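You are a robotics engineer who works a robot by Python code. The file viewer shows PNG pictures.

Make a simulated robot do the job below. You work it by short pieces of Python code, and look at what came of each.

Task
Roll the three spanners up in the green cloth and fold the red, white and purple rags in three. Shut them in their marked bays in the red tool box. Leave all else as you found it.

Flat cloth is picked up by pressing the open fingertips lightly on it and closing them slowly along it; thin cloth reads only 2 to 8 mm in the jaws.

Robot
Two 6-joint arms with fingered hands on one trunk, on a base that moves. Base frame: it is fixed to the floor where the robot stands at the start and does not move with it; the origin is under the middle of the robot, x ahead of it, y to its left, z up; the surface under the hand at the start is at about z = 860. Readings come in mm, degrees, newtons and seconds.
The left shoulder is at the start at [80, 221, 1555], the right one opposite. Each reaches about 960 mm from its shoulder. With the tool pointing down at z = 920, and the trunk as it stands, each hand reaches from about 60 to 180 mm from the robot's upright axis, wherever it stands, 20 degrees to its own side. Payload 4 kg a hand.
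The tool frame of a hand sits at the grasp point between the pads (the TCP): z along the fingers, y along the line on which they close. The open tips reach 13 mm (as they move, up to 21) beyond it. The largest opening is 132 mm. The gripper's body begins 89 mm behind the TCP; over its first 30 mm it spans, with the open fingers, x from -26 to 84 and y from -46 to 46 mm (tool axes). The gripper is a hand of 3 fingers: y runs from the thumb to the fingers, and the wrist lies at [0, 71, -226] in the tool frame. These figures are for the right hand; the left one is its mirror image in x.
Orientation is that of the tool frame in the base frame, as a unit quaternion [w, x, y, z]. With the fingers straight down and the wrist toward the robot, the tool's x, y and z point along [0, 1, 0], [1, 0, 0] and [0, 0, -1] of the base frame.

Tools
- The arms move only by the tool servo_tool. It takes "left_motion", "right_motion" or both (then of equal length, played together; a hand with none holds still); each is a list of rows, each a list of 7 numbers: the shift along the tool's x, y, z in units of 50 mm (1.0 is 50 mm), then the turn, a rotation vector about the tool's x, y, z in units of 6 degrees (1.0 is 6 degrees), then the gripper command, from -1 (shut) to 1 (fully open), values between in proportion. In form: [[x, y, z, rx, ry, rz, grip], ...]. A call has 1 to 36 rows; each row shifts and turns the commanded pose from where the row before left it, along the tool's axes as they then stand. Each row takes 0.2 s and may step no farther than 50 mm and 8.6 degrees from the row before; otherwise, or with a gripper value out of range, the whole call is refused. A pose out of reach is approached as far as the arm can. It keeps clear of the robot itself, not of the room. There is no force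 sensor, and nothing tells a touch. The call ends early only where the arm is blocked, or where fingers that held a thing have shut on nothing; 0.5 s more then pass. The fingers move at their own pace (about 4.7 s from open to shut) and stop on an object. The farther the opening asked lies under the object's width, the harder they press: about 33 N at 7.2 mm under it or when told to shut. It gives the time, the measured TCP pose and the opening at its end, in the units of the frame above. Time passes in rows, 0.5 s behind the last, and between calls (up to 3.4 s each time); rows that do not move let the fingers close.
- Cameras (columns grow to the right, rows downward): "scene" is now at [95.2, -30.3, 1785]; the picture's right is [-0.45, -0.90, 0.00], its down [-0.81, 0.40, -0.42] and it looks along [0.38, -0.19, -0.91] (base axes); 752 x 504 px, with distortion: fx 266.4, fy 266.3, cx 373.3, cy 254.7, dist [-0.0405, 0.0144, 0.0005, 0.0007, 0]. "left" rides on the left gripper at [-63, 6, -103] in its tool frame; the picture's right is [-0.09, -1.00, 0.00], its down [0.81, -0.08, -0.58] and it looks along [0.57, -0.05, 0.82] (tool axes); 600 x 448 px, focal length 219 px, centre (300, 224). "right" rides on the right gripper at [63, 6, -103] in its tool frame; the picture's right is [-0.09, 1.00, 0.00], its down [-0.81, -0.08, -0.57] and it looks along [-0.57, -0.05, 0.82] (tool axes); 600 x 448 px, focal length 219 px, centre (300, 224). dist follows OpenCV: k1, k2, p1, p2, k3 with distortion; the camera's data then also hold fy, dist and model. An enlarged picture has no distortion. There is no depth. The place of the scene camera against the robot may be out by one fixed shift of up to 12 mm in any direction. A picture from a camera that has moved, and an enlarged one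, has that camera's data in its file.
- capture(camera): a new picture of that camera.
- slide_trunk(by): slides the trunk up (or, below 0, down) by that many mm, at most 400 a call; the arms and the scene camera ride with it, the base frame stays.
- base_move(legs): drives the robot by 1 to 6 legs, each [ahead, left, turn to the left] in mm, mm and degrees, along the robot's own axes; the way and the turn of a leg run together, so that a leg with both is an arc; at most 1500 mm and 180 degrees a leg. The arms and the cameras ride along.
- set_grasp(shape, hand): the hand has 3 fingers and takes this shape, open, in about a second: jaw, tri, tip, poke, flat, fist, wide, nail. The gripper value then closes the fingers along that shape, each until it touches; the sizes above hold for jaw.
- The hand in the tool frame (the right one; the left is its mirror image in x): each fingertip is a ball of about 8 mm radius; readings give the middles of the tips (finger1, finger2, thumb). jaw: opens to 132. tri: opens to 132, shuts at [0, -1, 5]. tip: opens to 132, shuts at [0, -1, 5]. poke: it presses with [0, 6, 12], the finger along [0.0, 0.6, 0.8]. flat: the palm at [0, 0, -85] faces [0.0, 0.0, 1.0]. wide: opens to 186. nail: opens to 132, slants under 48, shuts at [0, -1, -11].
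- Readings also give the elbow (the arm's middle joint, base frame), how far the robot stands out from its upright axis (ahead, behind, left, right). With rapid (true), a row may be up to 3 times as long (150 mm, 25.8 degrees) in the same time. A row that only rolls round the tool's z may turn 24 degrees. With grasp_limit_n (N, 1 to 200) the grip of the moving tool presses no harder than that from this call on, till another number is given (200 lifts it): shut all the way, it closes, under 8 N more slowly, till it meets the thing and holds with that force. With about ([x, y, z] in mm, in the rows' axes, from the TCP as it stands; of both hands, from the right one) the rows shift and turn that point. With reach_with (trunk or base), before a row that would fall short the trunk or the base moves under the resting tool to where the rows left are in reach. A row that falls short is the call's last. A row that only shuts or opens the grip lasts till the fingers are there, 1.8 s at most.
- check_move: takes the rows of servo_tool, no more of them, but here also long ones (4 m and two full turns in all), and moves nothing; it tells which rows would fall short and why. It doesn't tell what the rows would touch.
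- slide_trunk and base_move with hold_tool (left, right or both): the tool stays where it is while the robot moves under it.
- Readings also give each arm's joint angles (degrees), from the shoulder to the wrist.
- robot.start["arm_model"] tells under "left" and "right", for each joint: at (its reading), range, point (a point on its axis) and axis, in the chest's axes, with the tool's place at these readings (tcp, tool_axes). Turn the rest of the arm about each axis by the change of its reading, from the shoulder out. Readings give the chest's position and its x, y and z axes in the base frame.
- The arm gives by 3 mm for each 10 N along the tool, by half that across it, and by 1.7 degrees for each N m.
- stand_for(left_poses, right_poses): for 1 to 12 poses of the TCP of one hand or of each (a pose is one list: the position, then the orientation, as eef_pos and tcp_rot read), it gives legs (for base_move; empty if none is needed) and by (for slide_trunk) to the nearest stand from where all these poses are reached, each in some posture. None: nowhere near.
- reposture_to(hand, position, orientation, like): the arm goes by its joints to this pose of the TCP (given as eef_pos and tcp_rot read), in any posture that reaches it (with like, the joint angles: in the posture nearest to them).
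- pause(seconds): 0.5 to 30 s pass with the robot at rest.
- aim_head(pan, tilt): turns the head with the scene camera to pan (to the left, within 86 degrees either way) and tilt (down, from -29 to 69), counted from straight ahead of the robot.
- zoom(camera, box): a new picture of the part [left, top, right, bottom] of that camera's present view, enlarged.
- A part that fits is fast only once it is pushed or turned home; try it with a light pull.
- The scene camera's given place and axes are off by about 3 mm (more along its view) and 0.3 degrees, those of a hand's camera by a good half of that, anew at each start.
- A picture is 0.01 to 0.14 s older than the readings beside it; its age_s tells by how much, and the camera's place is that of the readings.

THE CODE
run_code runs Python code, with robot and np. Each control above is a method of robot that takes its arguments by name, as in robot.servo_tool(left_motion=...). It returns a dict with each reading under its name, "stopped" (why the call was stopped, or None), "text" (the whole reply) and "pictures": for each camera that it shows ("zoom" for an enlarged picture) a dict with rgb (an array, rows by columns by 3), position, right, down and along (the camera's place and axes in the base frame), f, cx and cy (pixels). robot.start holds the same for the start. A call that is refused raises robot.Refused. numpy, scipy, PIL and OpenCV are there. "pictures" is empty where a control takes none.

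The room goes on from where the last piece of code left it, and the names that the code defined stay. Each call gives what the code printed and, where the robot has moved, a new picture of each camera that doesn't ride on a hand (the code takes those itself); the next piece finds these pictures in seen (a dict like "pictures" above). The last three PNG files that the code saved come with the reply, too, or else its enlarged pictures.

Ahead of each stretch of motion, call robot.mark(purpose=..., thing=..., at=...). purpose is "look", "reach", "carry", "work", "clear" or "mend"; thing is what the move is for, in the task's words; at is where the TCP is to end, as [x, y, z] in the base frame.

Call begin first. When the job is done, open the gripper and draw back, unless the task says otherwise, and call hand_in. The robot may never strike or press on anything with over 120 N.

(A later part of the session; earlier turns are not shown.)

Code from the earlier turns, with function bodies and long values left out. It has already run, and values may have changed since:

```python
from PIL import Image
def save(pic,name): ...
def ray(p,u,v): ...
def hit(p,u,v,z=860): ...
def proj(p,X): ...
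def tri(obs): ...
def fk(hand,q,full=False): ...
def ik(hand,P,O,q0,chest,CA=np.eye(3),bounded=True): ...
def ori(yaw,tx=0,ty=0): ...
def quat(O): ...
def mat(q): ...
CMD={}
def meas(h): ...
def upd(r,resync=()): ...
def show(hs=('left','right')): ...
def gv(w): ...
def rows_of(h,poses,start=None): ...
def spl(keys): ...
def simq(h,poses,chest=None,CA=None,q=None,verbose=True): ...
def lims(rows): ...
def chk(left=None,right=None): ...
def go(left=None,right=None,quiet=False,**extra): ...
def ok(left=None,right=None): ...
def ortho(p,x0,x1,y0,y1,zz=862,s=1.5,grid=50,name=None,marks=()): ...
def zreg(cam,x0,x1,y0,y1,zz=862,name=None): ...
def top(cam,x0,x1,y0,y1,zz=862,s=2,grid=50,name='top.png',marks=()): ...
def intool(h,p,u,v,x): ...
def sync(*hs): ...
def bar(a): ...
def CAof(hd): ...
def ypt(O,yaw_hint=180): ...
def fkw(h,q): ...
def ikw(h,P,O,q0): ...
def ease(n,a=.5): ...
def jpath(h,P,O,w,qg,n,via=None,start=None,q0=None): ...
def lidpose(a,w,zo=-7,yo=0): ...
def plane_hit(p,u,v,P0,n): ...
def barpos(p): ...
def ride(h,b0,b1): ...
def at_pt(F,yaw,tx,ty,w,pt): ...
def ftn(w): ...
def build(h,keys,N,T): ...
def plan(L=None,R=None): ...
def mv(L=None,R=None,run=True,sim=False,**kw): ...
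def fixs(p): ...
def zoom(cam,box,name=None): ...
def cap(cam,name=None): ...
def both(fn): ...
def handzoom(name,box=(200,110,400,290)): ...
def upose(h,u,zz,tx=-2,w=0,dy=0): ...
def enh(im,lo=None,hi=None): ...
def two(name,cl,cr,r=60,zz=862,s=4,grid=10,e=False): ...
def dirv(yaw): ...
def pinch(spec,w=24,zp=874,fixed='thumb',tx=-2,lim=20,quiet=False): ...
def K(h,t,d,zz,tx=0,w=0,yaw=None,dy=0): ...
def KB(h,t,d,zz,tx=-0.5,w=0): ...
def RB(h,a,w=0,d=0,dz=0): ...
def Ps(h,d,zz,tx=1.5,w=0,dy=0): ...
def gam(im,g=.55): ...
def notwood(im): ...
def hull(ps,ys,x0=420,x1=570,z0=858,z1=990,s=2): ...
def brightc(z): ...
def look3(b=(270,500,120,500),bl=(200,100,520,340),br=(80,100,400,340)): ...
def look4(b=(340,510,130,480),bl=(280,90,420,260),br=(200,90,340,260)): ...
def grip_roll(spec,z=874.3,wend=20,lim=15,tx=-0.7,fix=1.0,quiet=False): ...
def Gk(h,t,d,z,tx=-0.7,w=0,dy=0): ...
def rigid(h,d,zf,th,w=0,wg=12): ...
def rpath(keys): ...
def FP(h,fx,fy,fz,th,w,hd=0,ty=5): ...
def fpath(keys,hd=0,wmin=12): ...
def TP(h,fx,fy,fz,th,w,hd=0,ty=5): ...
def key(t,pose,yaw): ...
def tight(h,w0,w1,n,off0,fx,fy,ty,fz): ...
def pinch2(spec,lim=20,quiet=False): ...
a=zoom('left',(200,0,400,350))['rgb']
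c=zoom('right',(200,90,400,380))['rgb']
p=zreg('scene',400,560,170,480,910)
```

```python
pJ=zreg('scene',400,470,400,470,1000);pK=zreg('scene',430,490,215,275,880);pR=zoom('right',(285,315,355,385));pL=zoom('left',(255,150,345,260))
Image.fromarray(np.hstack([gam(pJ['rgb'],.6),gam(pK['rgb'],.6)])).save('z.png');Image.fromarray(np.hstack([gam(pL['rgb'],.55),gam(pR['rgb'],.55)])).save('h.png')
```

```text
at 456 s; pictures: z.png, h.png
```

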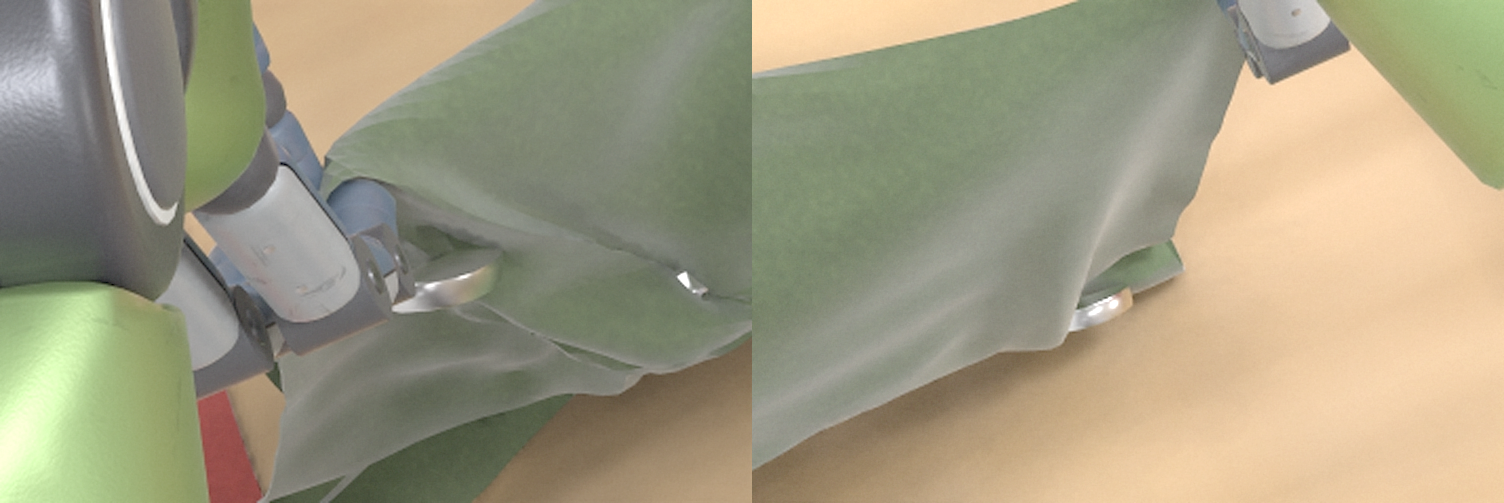

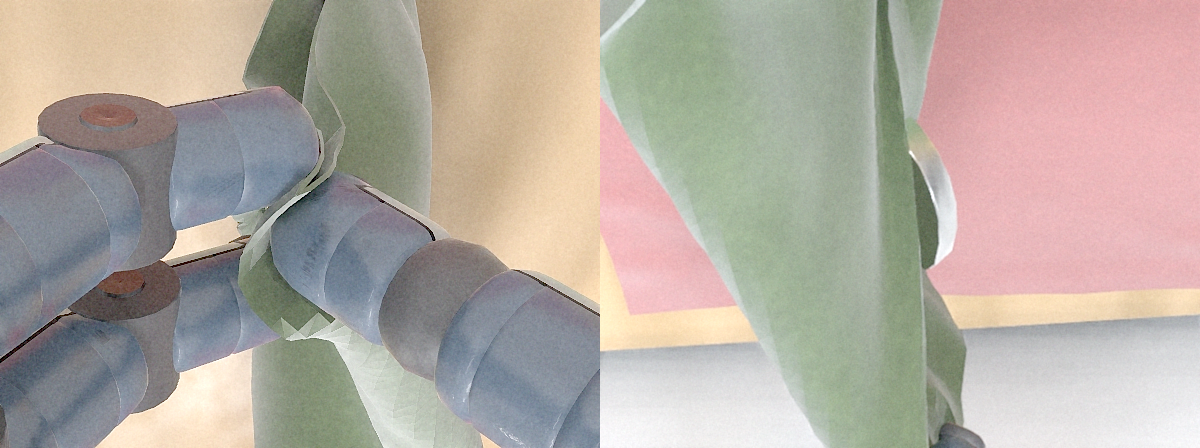

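```python
print(tri([(pJ,393,310),(pR,330,266)]));print(tri([(pJ,497,262),(pR,316,128)]))
for z in(865,880,900): print(hit(pK,352,312,z))
pS=zreg('scene',400,560,170,480,910)
for z in(865,900,950): print(hit(pS,155,494,z),hit(pS,103,457,z),hit(pS,287,351,z))
```

```text
(array([423.7, 436. , 999.3]), [1.4977702008075255, 1.4977702008073757])
(array([429. , 415.1, 983.9]), [1.992281157526379, 1.9922811575264778])
[455.4 256.2 865. ]
[449.5 256.  880. ]
[441.5 255.8 900. ]
[406.1 478.9 865. ] [435.8 500.2 865. ] [457.2 393.7 865. ]
[394.  470.2 900. ] [422.6 490.8 900. ] [443.2 388.2 900. ]
[376.7 457.9 950. ] [403.8 477.4 950. ] [423.2 380.4 950. ]
at 459 s; pictures: 1012_zoom.png
```

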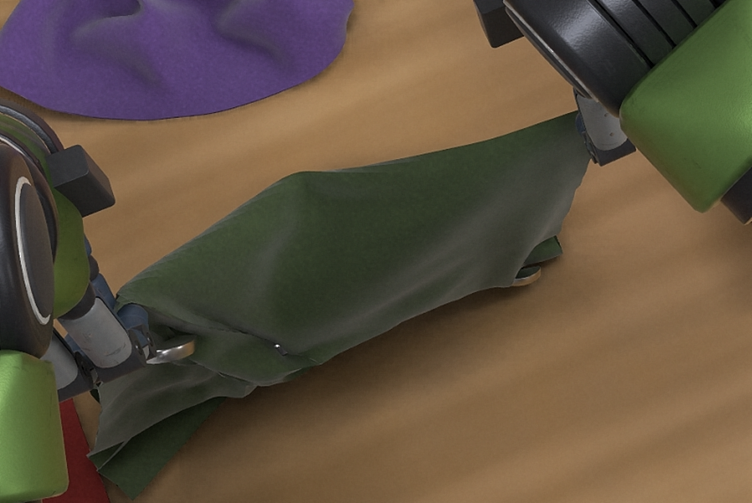

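```python
robot.mark(purpose='mend',thing='green cloth',at=[436,425,1100])
mv([(10,436,425,1100,-176,-1,0,0)],[(10,460,178,1088,185,-1,0,0)])
a=cap('left')['rgb'];c=cap('right')['rgb'];Image.fromarray(np.hstack([gam(a,.6),gam(c,.6)])).save('h.png')
p=zreg('scene',390,580,160,500,920);Image.fromarray(gam(p['rgb'],.7)).save('z.png')
```

```text
t 461.7 stopped None base [-11.3, 268.5, 5.0] chest [-8.9, 268.2, 1583.0]
left [ 434.8  426.8 1099.8] err [-1.2  1.8 -0.2] rot err [ 0.2  0.1 -0.8] w 7.2 q [-17.9, -5.2, 0.0, 122.2, -10.3, -79.4, -165.5] tips [[-11.9, 6.6, 2.7], [12.0, 5.7, 2.6], [-0.2, -3.9, 0.5]]
right [ 459.2  177.9 1088.3] err [-0.8 -0.1  0.3] rot err [ 0.  -0.2 -0.3] w 3.2 q [-16.2, -6.1, 0.0, 121.0, -10.6, -76.9, -164.6] tips [[12.4, 2.1, 2.2], [-11.5, 5.0, 3.2], [-0.4, -2.7, -0.4]]
at 462 s; pictures: scene, h.png, z.png
```

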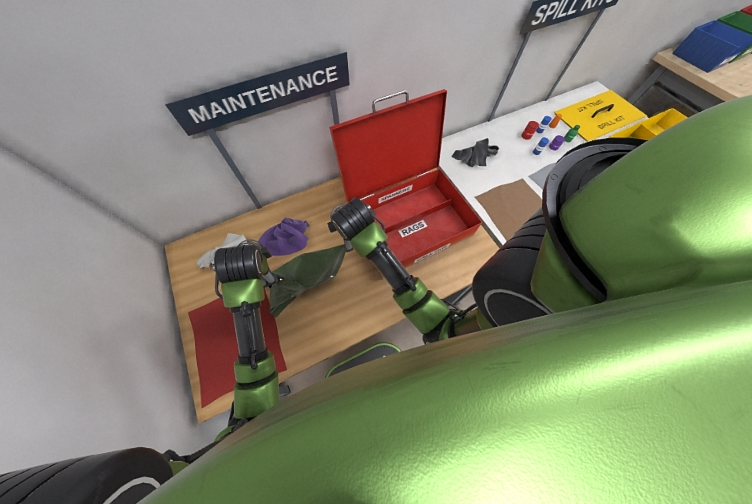

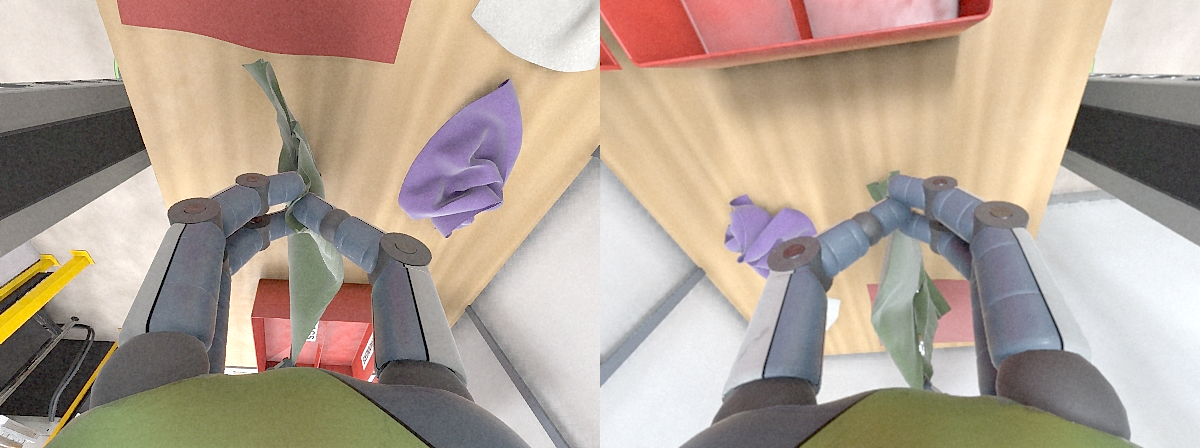

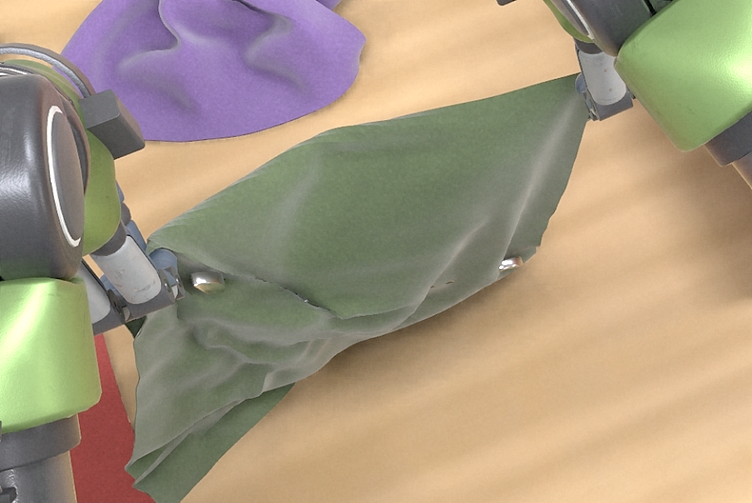

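```python
pS=zreg('scene',390,580,160,500,920);pR=zoom('right',(230,150,390,400));pL=zoom('left',(200,40,400,380))
Image.fromarray(np.hstack([gam(pL['rgb'],.55),gam(pR['rgb'],.55)])).save('h.png')
pK=zreg('scene',420,500,220,330,900);Image.fromarray(gam(pK['rgb'],.6)).save('z.png')
for z in(865,900,950,1000,1050): print(z,np.round(hit(pS,511,263,z)),np.round(hit(pS,208,283,z)),np.round(hit(pS,305,301,z)))
```

```text
865 [462. 259. 865.] [520. 441. 865.] [486. 387. 865.]
900 [448. 258. 900.] [504. 434. 900.] [471. 382. 900.]
950 [428. 257. 950.] [480. 424. 950.] [449. 375. 950.]
1000 [ 408.  257. 1000.] [ 457.  414. 1000.] [ 428.  367. 1000.]
1050 [ 388.  256. 1050.] [ 434.  403. 1050.] [ 406.  360. 1050.]
at 466 s; pictures: h.png, z.png
```

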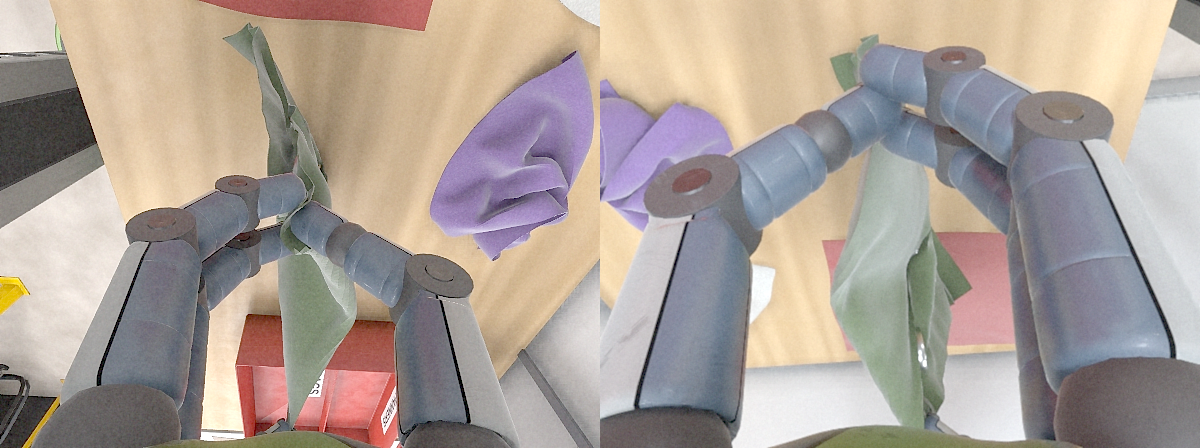

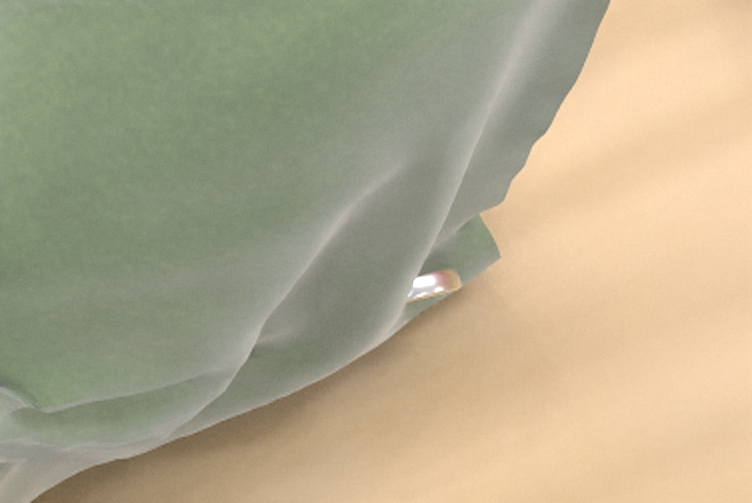

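```python
robot.mark(purpose='mend',thing='green cloth',at=[440,420,1145])
L=[(9,440,420,1145,-176,2,0,0)];R=[(9,464,172,1138,184,2,0,0)]
if mv(L,R,run=False,sim=True): mv(L,R)
pR=zoom('right',(200,110,400,400));pL=zoom('left',(200,20,400,380))
Image.fromarray(np.hstack([gam(pL['rgb'],.55),gam(pR['rgb'],.55)])).save('h.png')
pS=zreg('scene',380,600,150,510,930);Image.fromarray(gam(pS['rgb'],.7)).save('z.png')
```

```text
left max err 0.0 max dq 1 qmin [ -19.4   -4.3    0.   121.8  -12.3  -83.9 -164.8] qmax [ -18.2   -2.6    0.   126.7  -11.   -79.7 -164.5]
right max err 0.0 max dq 1 qmin [ -15.7   -5.2    0.   120.7  -10.9  -82.3 -166.2] qmax [ -15.3   -3.8    0.   126.7  -10.1  -77.5 -165.4]
ok 9
t 468.5 stopped None base [-11.3, 268.5, 5.0] chest [-8.9, 268.1, 1583.0]
left [ 438.8  421.4 1145. ] err [-1.2  1.4  0. ] rot err [-0.1  0.2 -0.8] w 7.2 q [-19.0, -3.4, 0.0, 127.8, -11.4, -84.0, -165.7] tips [[-11.9, 6.6, 2.7], [12.0, 5.7, 2.6], [-0.2, -3.9, 0.5]]
right [ 462.7  172.4 1138.4] err [-1.3  0.4  0.4] rot err [-0.1 -0.  -0.4] w 3.2 q [-16.0, -4.5, 0.0, 127.7, -11.7, -82.6, -165.6] tips [[12.4, 2.1, 2.2], [-11.5, 5.0, 3.2], [-0.4, -2.7, -0.4]]
at 469 s; pictures: scene, h.png, z.png
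```

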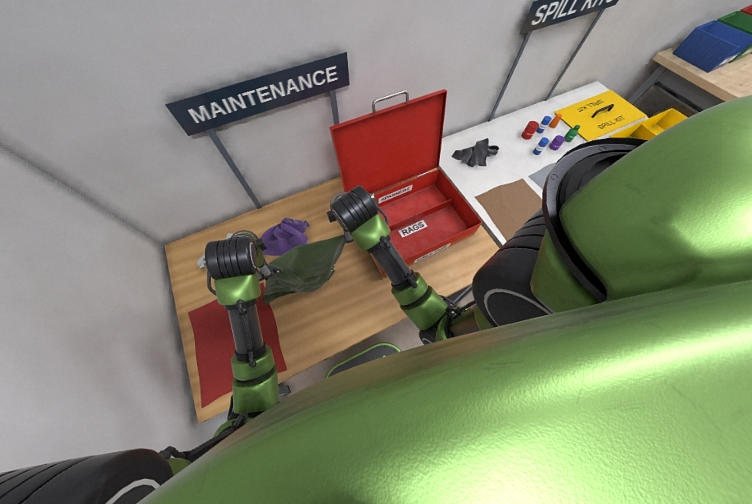

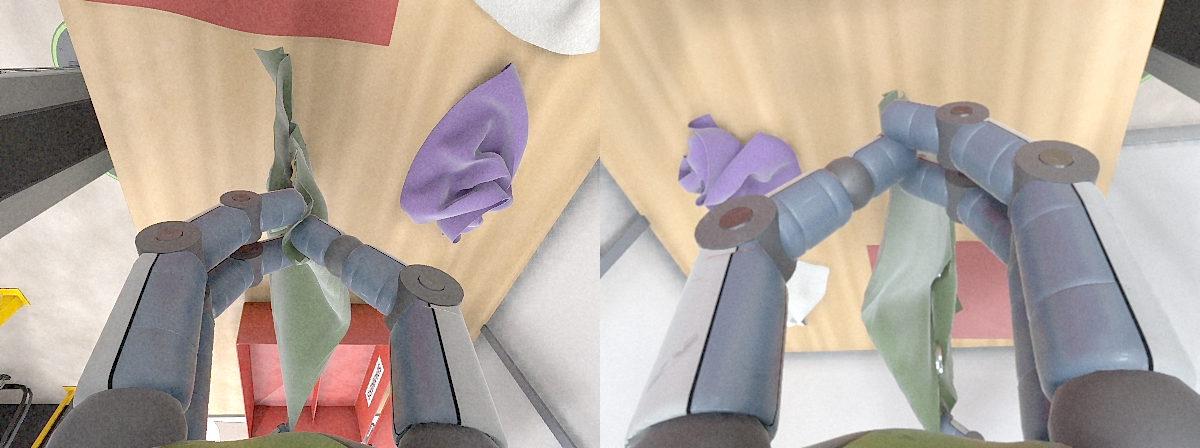

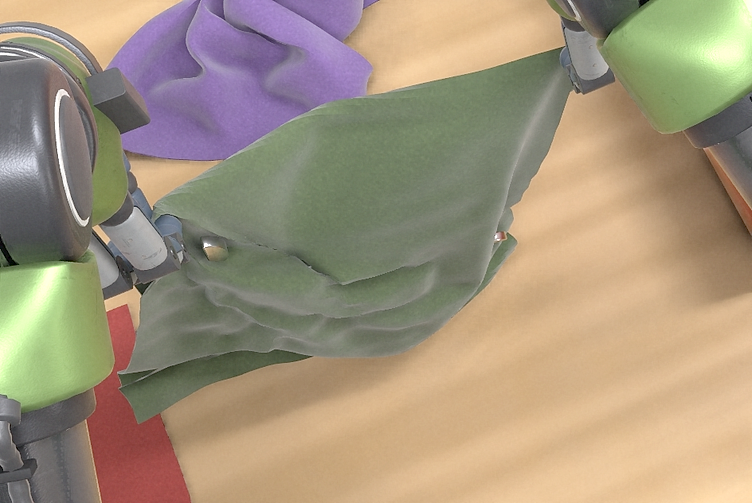

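```python
robot.mark(purpose='mend',thing='green cloth',at=[460,235,1020])
L=[(12,445,405,1132,-176,2,0,0)];R=[(12,462,225,1030,184,0,0,0)]
if mv(L,R,run=False,sim=True): mv(L,R)
pR=cap('right');pL=zoom('left',(180,0,420,380))
Image.fromarray(np.hstack([gam(pL['rgb'],.55),gam(pR['rgb'],.55)])).save('h.png')
pS=zreg('scene',380,600,150,510,930);Image.fromarray(gam(pS['rgb'],.7)).save('z.png')
```

```text
left max err 0.0 max dq 1 qmin [ -21.6   -2.6    0.   123.9  -13.8  -83.7 -164.6] qmax [ -19.6   -2.3    0.   126.5  -12.4  -81.9 -162.4]
right max err 0.0 max dq 2 qmin [ -23.3   -5.1    0.   109.1  -16.5  -81.  -165.3] qmax [ -16.    -4.2    0.   125.4  -11.4  -68.  -154.6]
ok 12
t 472.0 stopped None base [-11.3, 268.5, 5.0] chest [-8.9, 268.3, 1583.0]
left [ 443.6  405.9 1131.8] err [-1.4  0.9 -0.2] rot err [-0.1  0.2 -0.8] w 4.7 q [-21.5, -3.0, 0.0, 125.1, -13.0, -82.0, -163.2] tips [[-12.3, 7.2, 3.6], [12.0, 5.7, 2.6], [0.1, -4.4, 0.2]]
right [ 461.5  225.1 1030.4] err [-0.5  0.1  0.4] rot err [ 0.3 -0.2 -0.3] w 3.2 q [-23.7, -5.5, 0.0, 110.2, -17.1, -67.9, -153.8] tips [[12.4, 2.1, 2.2], [-11.5, 5.0, 3.2], [-0.4, -2.7, -0.4]]
at 472 s; pictures: scene, h.png, z.png
```

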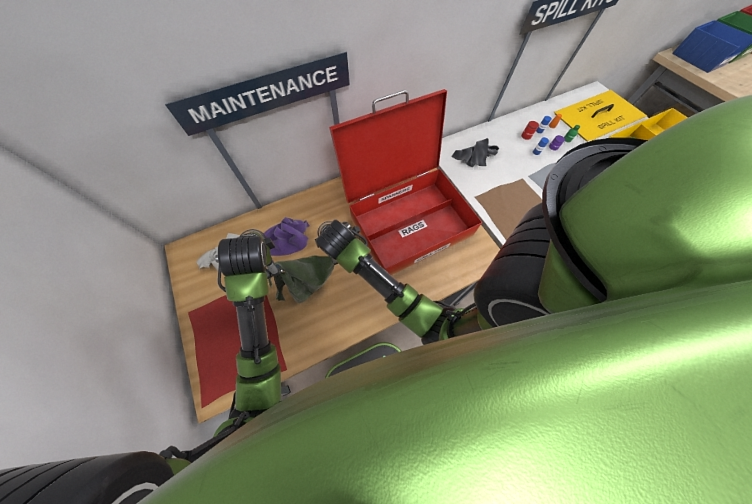

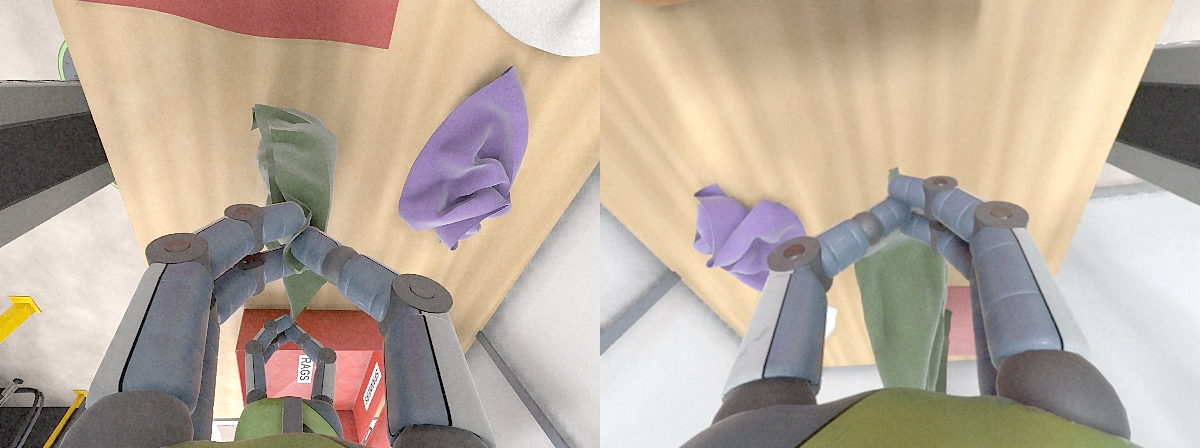

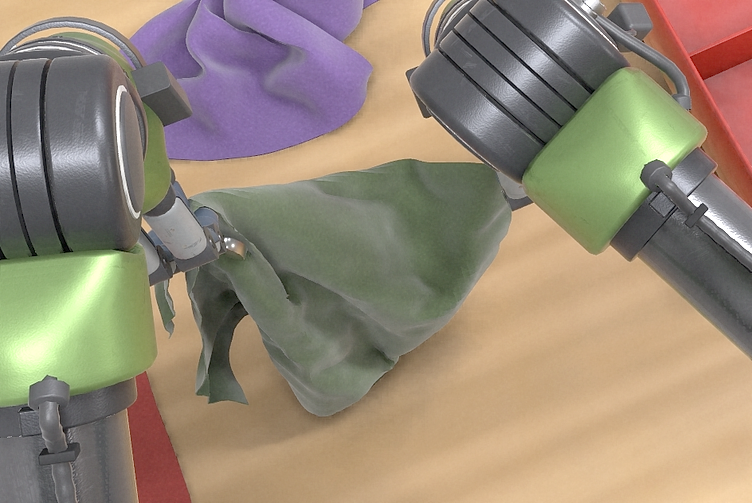

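```python
robot.mark(purpose='mend',thing='green cloth',at=[445,405,1132])
def dz_rows(h,dzs):
    P,O=CMD[h];return [(P+[0,0,d],O,0) for d in dzs]
seq=[75,75,20,-10,75,75,20,-10,0,0]
go(dz_rows('left',seq),dz_rows('right',seq),rapid=True)
pR=cap('right');pL=zoom('left',(180,0,420,380))
Image.fromarray(np.hstack([gam(pL['rgb'],.55),gam(pR['rgb'],.55)])).save('h.png')
pS=zreg('scene',380,600,150,510,930);Image.fromarray(gam(pS['rgb'],.7)).save('z.png')
```

```text
t 474.9 stopped None base [-11.3, 268.5, 5.0] chest [-9.1, 268.2, 1583.0]
left [ 443.6  406.  1131.8] err [-1.4  1.  -0.2] rot err [-0.1  0.2 -0.8] w 4.3 q [-21.4, -3.0, 0.0, 125.0, -13.0, -81.9, -163.2] tips [[-12.3, 7.2, 3.6], [12.0, 5.7, 2.6], [0.1, -4.4, 0.2]]
right [ 461.2  224.7 1029.9] err [-0.8 -0.3 -0.1] rot err [-0.2 -0.2 -0.3] w 3.2 q [-23.9, -5.4, 0.0, 110.0, -17.4, -68.1, -153.8] tips [[12.4, 2.1, 2.2], [-11.5, 5.0, 3.2], [-0.4, -2.7, -0.4]]
at 475 s; pictures: scene, h.png, z.png
```

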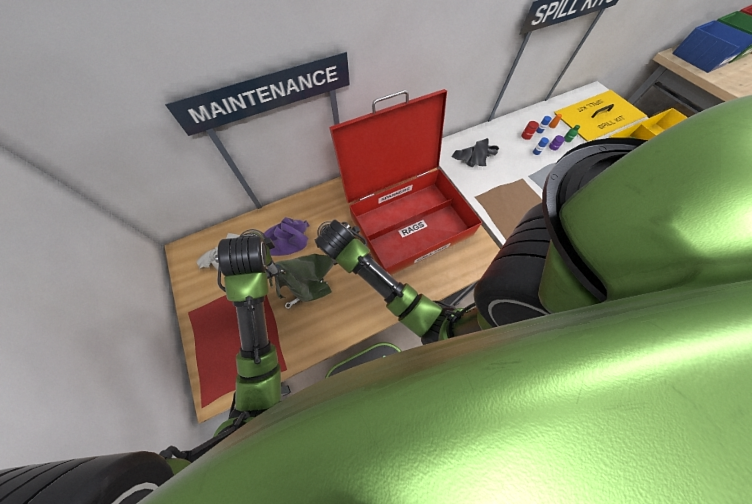

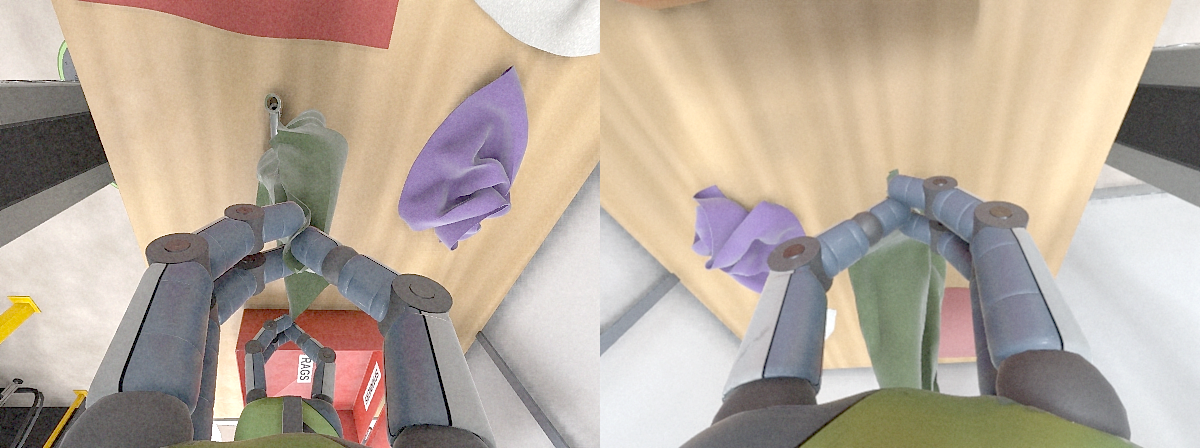

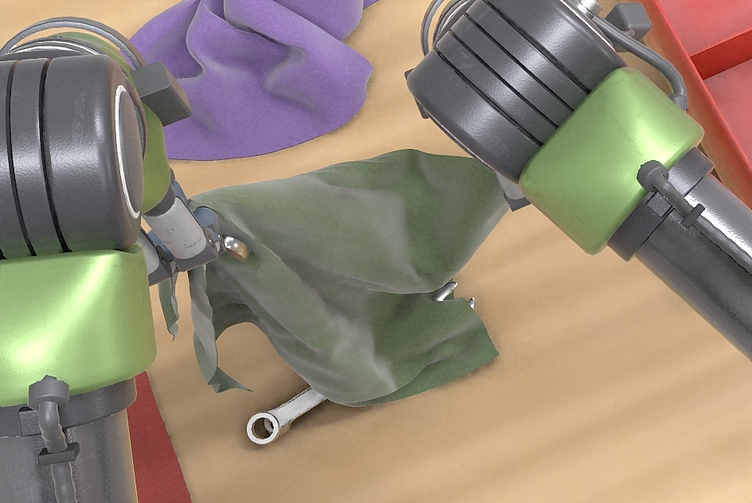

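```python
pJ=zreg('scene',420,470,370,425,1085);Image.fromarray(gam(pJ['rgb'],.6)).save('z.png')
pR=zoom('right',(220,200,380,400));pL=zoom('left',(240,90,360,250))
Image.fromarray(np.hstack([gam(pL['rgb'],.5),gam(pR['rgb'],.5)])).save('h.png')
print(hit(pS,263,428,868),hit(pS,458,292,866))
```

```text
[412.8 443.4 868. ] [458.1 293.5 866. ]
at 479 s; pictures: z.png, h.png
```

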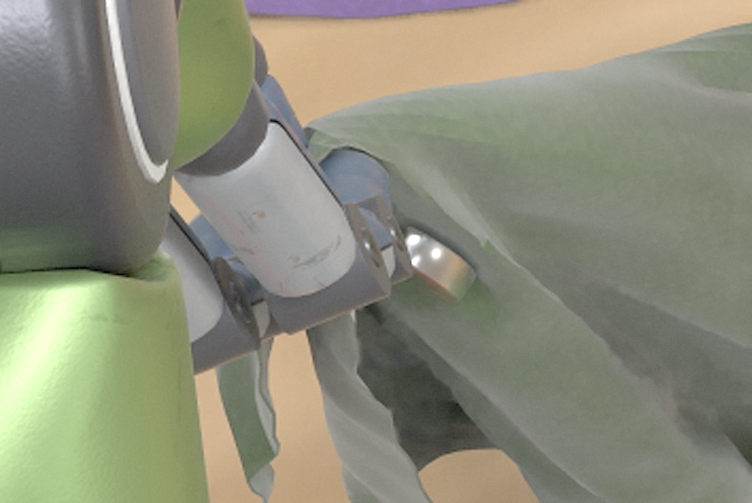

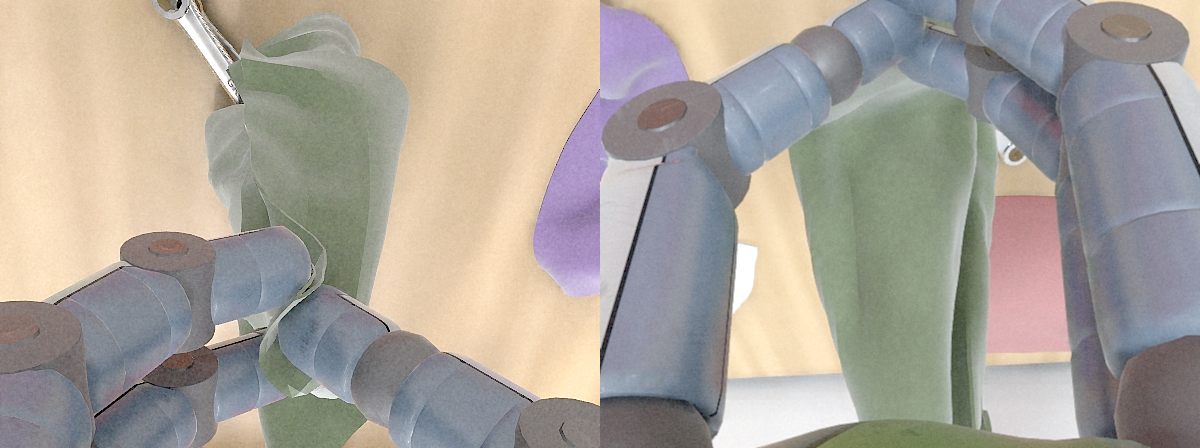

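```python
robot.mark(purpose='mend',thing='green cloth',at=[520,385,1125])
L=[(4,465,398,1160,-176,3,0,0),(9,520,385,1128,-176,4,0,0)];R=[(4,482,212,1075,184,2,0,0),(9,537,195,1040,183,3,0,0)]
if mv(L,R,run=False,sim=True): mv(L,R,quiet=True)
seq=[0,100,100,20,-12,100,100,20,-12,0,0]
go(dz_rows('left',seq),dz_rows('right',seq),rapid=True)
pR=cap('right');pL=zoom('left',(150,0,450,380))
Image.fromarray(np.hstack([gam(pL['rgb'],.55),gam(pR['rgb'],.55)])).save('h.png')
pS=zreg('scene',380,660,150,510,930);Image.fromarray(gam(pS['rgb'],.7)).save('z.png')
```

```text
left max err 0.0 max dq 4 qmin [ -22.1   -1.1    0.   111.2  -14.6  -85.4 -163.1] qmax [ -21.7    7.5    0.   124.9  -13.9  -77.1 -161.4]
right max err 0.0 max dq 4 qmin [ -22.7   -4.4    0.   102.4  -16.1  -72.3 -161.5] qmax [ -15.1    2.4    0.   114.3  -12.9  -63.8 -155.9]
ok 9
t 484.5 stopped None base [-11.3, 268.5, 5.0] chest [-8.4, 268.1, 1583.0]
left [ 518.1  384.5 1127.7] err [-1.9 -0.5 -0.3] rot err [-0.   0.4 -0.8] w 4.3 q [-21.8, 6.7, 0.0, 112.6, -14.0, -77.6, -162.2] tips [[-12.3, 7.2, 3.6], [12.0, 5.7, 2.6], [0.1, -4.4, 0.2]]
right [ 536.1  194.4 1040.8] err [-0.9 -0.6  0.8] rot err [-0.1 -0.1 -0.3] w 3.1 q [-15.5, 1.6, 0.0, 103.8, -13.5, -64.2, -160.9] tips [[12.4, 2.1, 2.2], [-11.4, 5.1, 3.0], [-0.4, -2.7, -0.4]]
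at 485 s; pictures: scene, h.png, z.png
```

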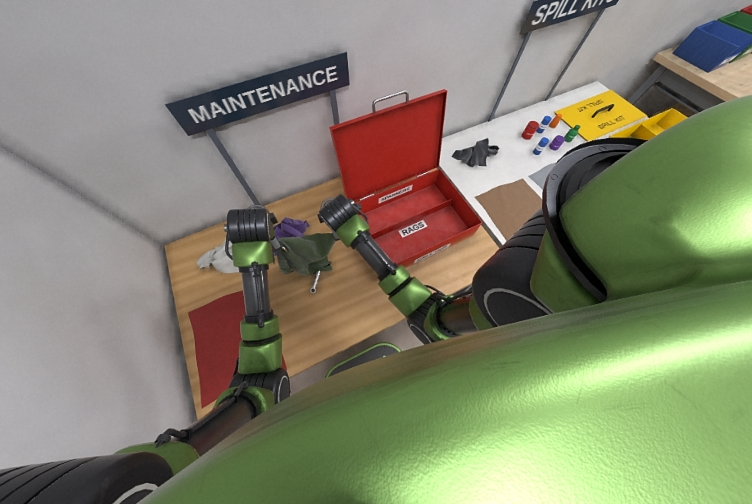

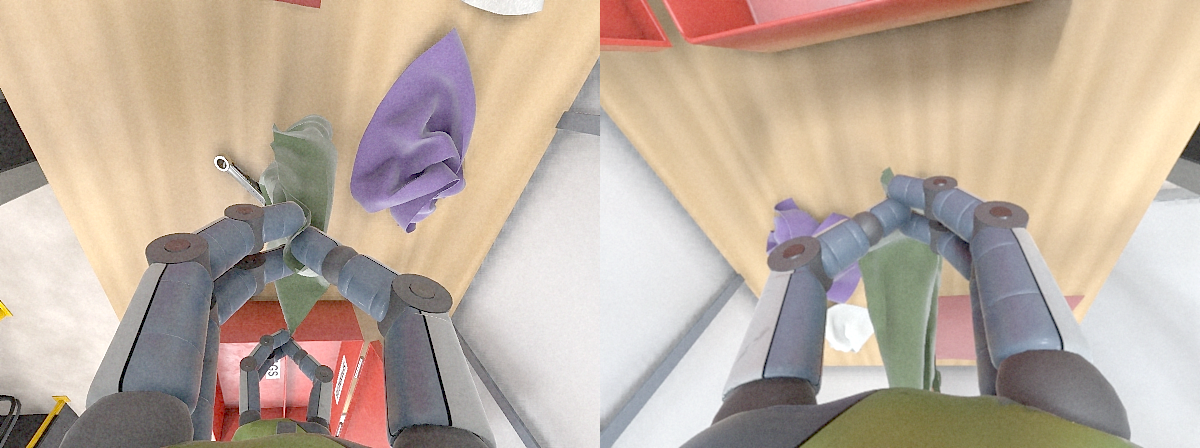

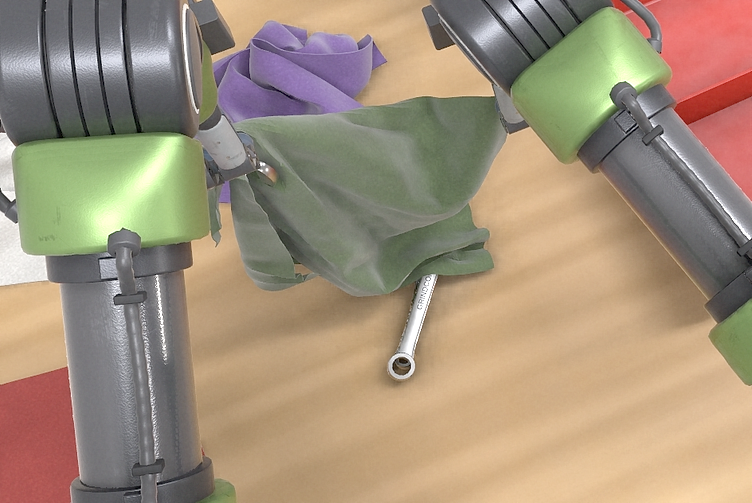

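```python
robot.mark(purpose='mend',thing='green cloth',at=[690,390,1190])
L=[(9,660,372,1135,-176,8,0,0),(12,690,378,1150,-176,10,0,0),(17,695,390,1195,-176,12,0,0)];R=[(9,672,165,1065,180,8,0,0),(12,700,155,1100,180,10,0,0),(17,705,150,1190,180,12,0,0)]
if mv(L,R,run=False,sim=True): mv(L,R)
pR=cap('right');pL=cap('left')
Image.fromarray(np.hstack([gam(pL['rgb'],.55),gam(pR['rgb'],.55)])).save('h.png')
pS=zreg('scene',480,860,100,470,930);Image.fromarray(gam(pS['rgb'],.7)).save('z.png')
```

```text
left max err 0.0 max dq 5 qmin [ -21.5   10.     0.    81.6  -14.9  -76.  -164.5] qmax [ -17.    30.3    0.   107.9  -13.7  -62.8 -161.2]
right max err 0.0 max dq 4 qmin [ -14.     4.5    0.    83.   -12.7  -68.1 -170. ] qmax [  -5.7   25.5    0.    99.8   -9.   -55.7 -161.9]
ok 17
t 489.8 stopped None base [-11.3, 268.5, 5.0] chest [-6.3, 267.9, 1583.0]
left [ 693.2  388.  1195.2] err [-1.8 -2.   0.2] rot err [ 0.2  0.2 -0.9] w 4.3 q [-17.2, 29.5, 0.0, 88.8, -13.2, -67.9, -165.4] tips [[-12.3, 7.2, 3.6], [12.0, 5.7, 2.6], [0.1, -4.4, 0.2]]
right [ 703.6  149.1 1191.1] err [-1.4 -0.9  1.1] rot err [ 0.3 -0.1 -0.1] w 3.1 q [-5.7, 24.5, 0.0, 96.0, -9.0, -69.0, -170.0] tips [[12.4, 2.1, 2.2], [-11.4, 5.1, 3.0], [-0.4, -2.7, -0.4]]
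at 490 s; pictures: scene, h.png, z.png
```

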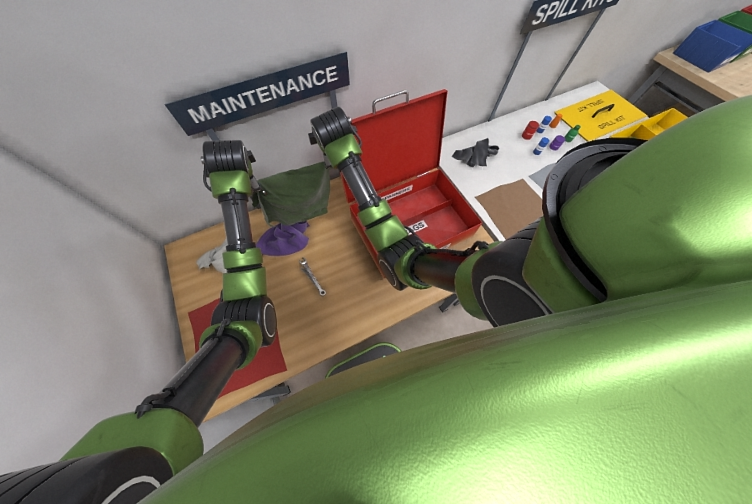

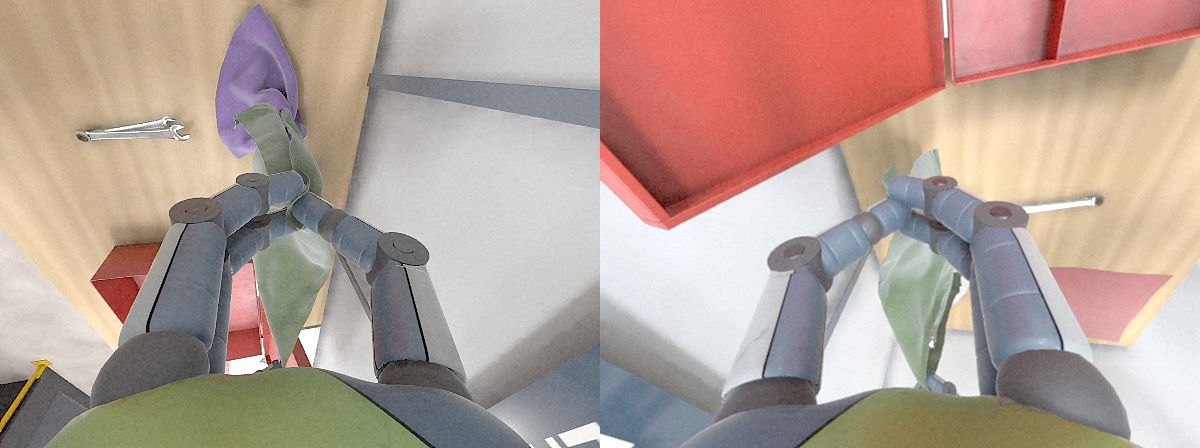

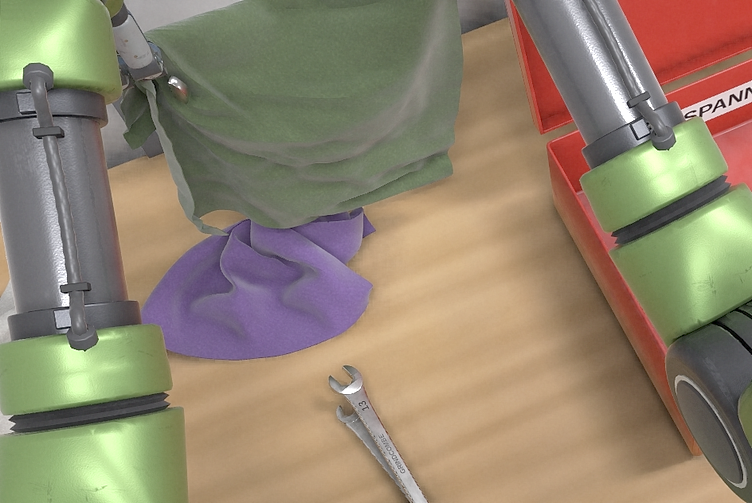

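```python
def hitx(p,u,v,x):
    d=ray(p,u,v);o=np.array(p['position']);return o+d*(x-o[0])/d[0]
for uv in((452,174),(300,225),(200,232),(130,148),(178,88)): print(np.round(hitx(pS,*uv,698)))
b=(380,640,270,420);top('scene',*b,zz=865,s=3.5,grid=20,name='o.png')
a=zoom('left',(200,80,340,230))['rgb'];c=zoom('right',(240,120,400,400))['rgb'];Image.fromarray(np.hstack([gam(a,.55),gam(c,.55)])).save('h.png')
```

```text
[698. 195. 932.]
[698. 339. 929.]
[698. 417. 964.]
[ 698.  425. 1092.]
[ 698.  371. 1139.]
at 494 s; pictures: o.png, h.png
```

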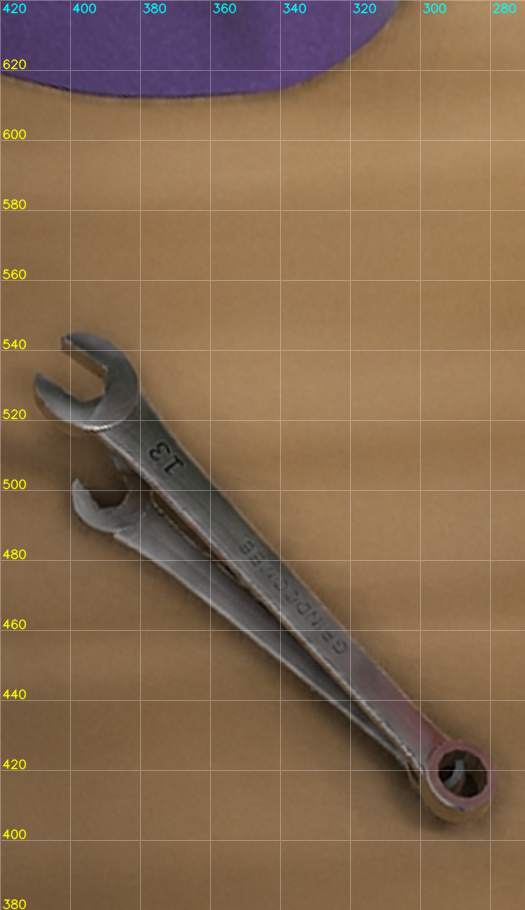

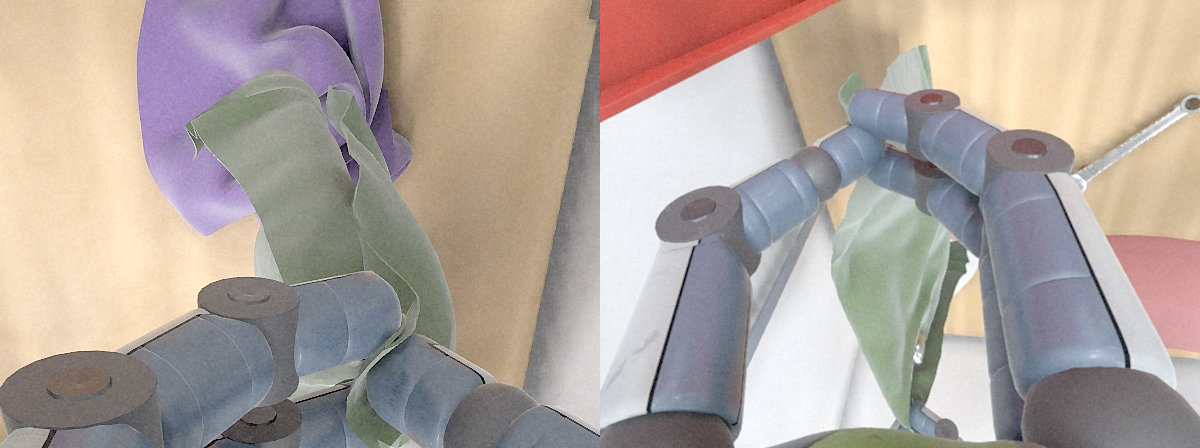

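```python
b=(330,620,200,480);top('scene',*b,zz=865,s=2.5,grid=20,name='o.png')
p=zreg('scene',390,450,230,310,868);Image.fromarray(gam(p['rgb'],.7)).save('z.png')
a=cap('left')['rgb'];c=cap('right')['rgb'];Image.fromarray(np.hstack([gam(a,.55),gam(c,.55)])).save('h.png')
```

```text
at 498 s; pictures: o.png, z.png, h.png
```

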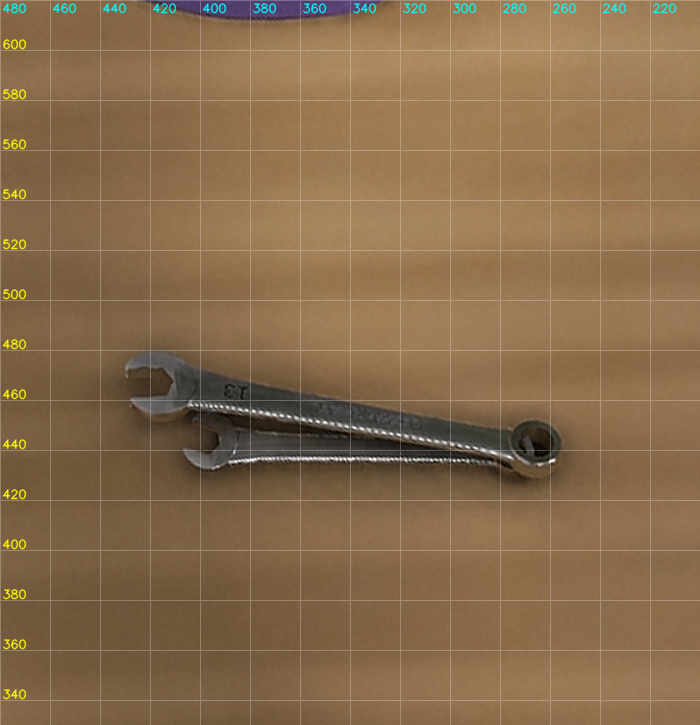

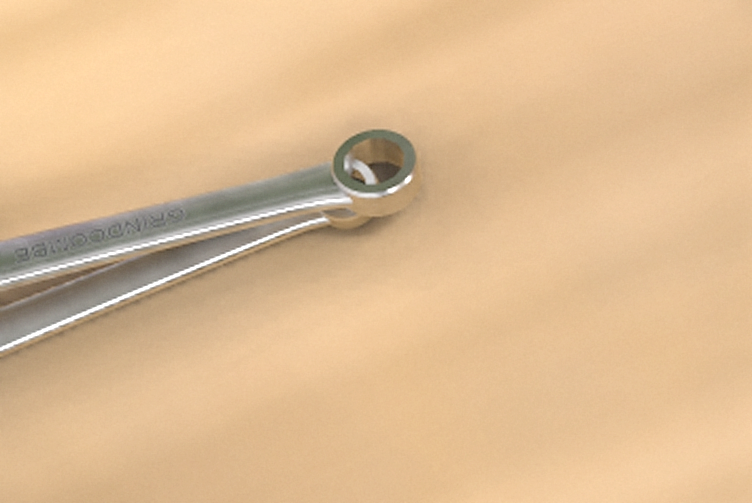

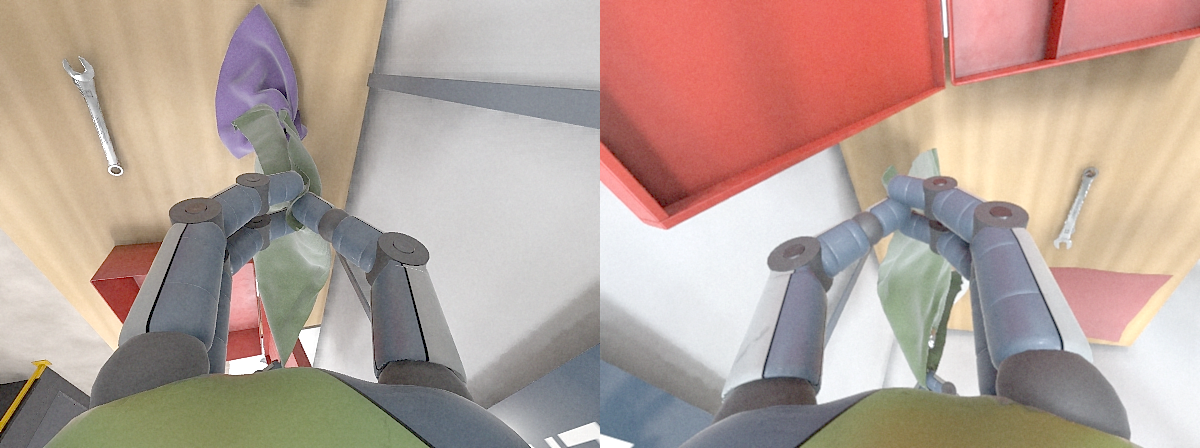

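```python
robot.mark(purpose='mend',thing='green cloth',at=[228,462,905])
L=[(5,540,430,1185,-173,6,0,0),(9,430,457,1125,-172,2,0,0),(15,330,461,1030,-174,0,0,0),(20,250,462,945,-176,-1,0,0),(23,230,462,905,-177,-1,0,0)]
R=[(5,552,183,1182,181,6,0,0),(9,442,204,1128,182,2,0,0),(15,342,207,1035,181,0,0,0),(20,262,208,950,179,-1,0,0),(23,240,208,905,178,-1,0,0)]
if mv(L,R,run=False,sim=True): mv(L,R)
a=cap('left')['rgb'];c=cap('right')['rgb'];Image.fromarray(np.hstack([gam(a,.6),gam(c,.6)])).save('h.png')
b=(190,600,150,520);p=zreg('scene',*b,865);Image.fromarray(gam(ortho(p,*b,865,2.2,25),.7)).save('o.png')
```

```text
left max err 0.0 max dq 6 qmin [ -22.7  -37.6    0.    94.2  -20.9  -84.4 -166. ] qmax [ -14.2   26.1    0.   128.6  -11.6  -38.7 -147.1]
right max err 0.0 max dq 5 qmin [ -56.   -29.6    0.   100.1  -38.5  -84.8 -169.4] qmax [  -7.1   21.9    0.   127.7   -9.7  -64.2 -104.1]
ok 23
t 504.6 stopped None base [-11.3, 268.5, 5.0] chest [-11.3, 268.0, 1583.0]
left [228.9 465.2 905.6] err [-1.1  3.2  0.6] rot err [ 0.3 -0.1 -0.6] w 1.4 q [-21.4, -37.9, 0.0, 111.8, -19.5, -38.0, -149.7] tips [[-12.0, 6.9, 4.7], [12.7, 7.8, 4.5], [0.5, -2.0, 0.5]]
right [239.8 208.  903.9] err [-0.2  0.  -1.1] rot err [-0.  -0.2  0.1] w 2.0 q [-56.3, -29.3, 0.0, 107.5, -38.8, -64.1, -103.7] tips [[12.4, 2.1, 2.2], [-11.4, 5.1, 3.0], [-0.4, -2.7, -0.4]]
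at 505 s; pictures: scene, h.png, o.png
```

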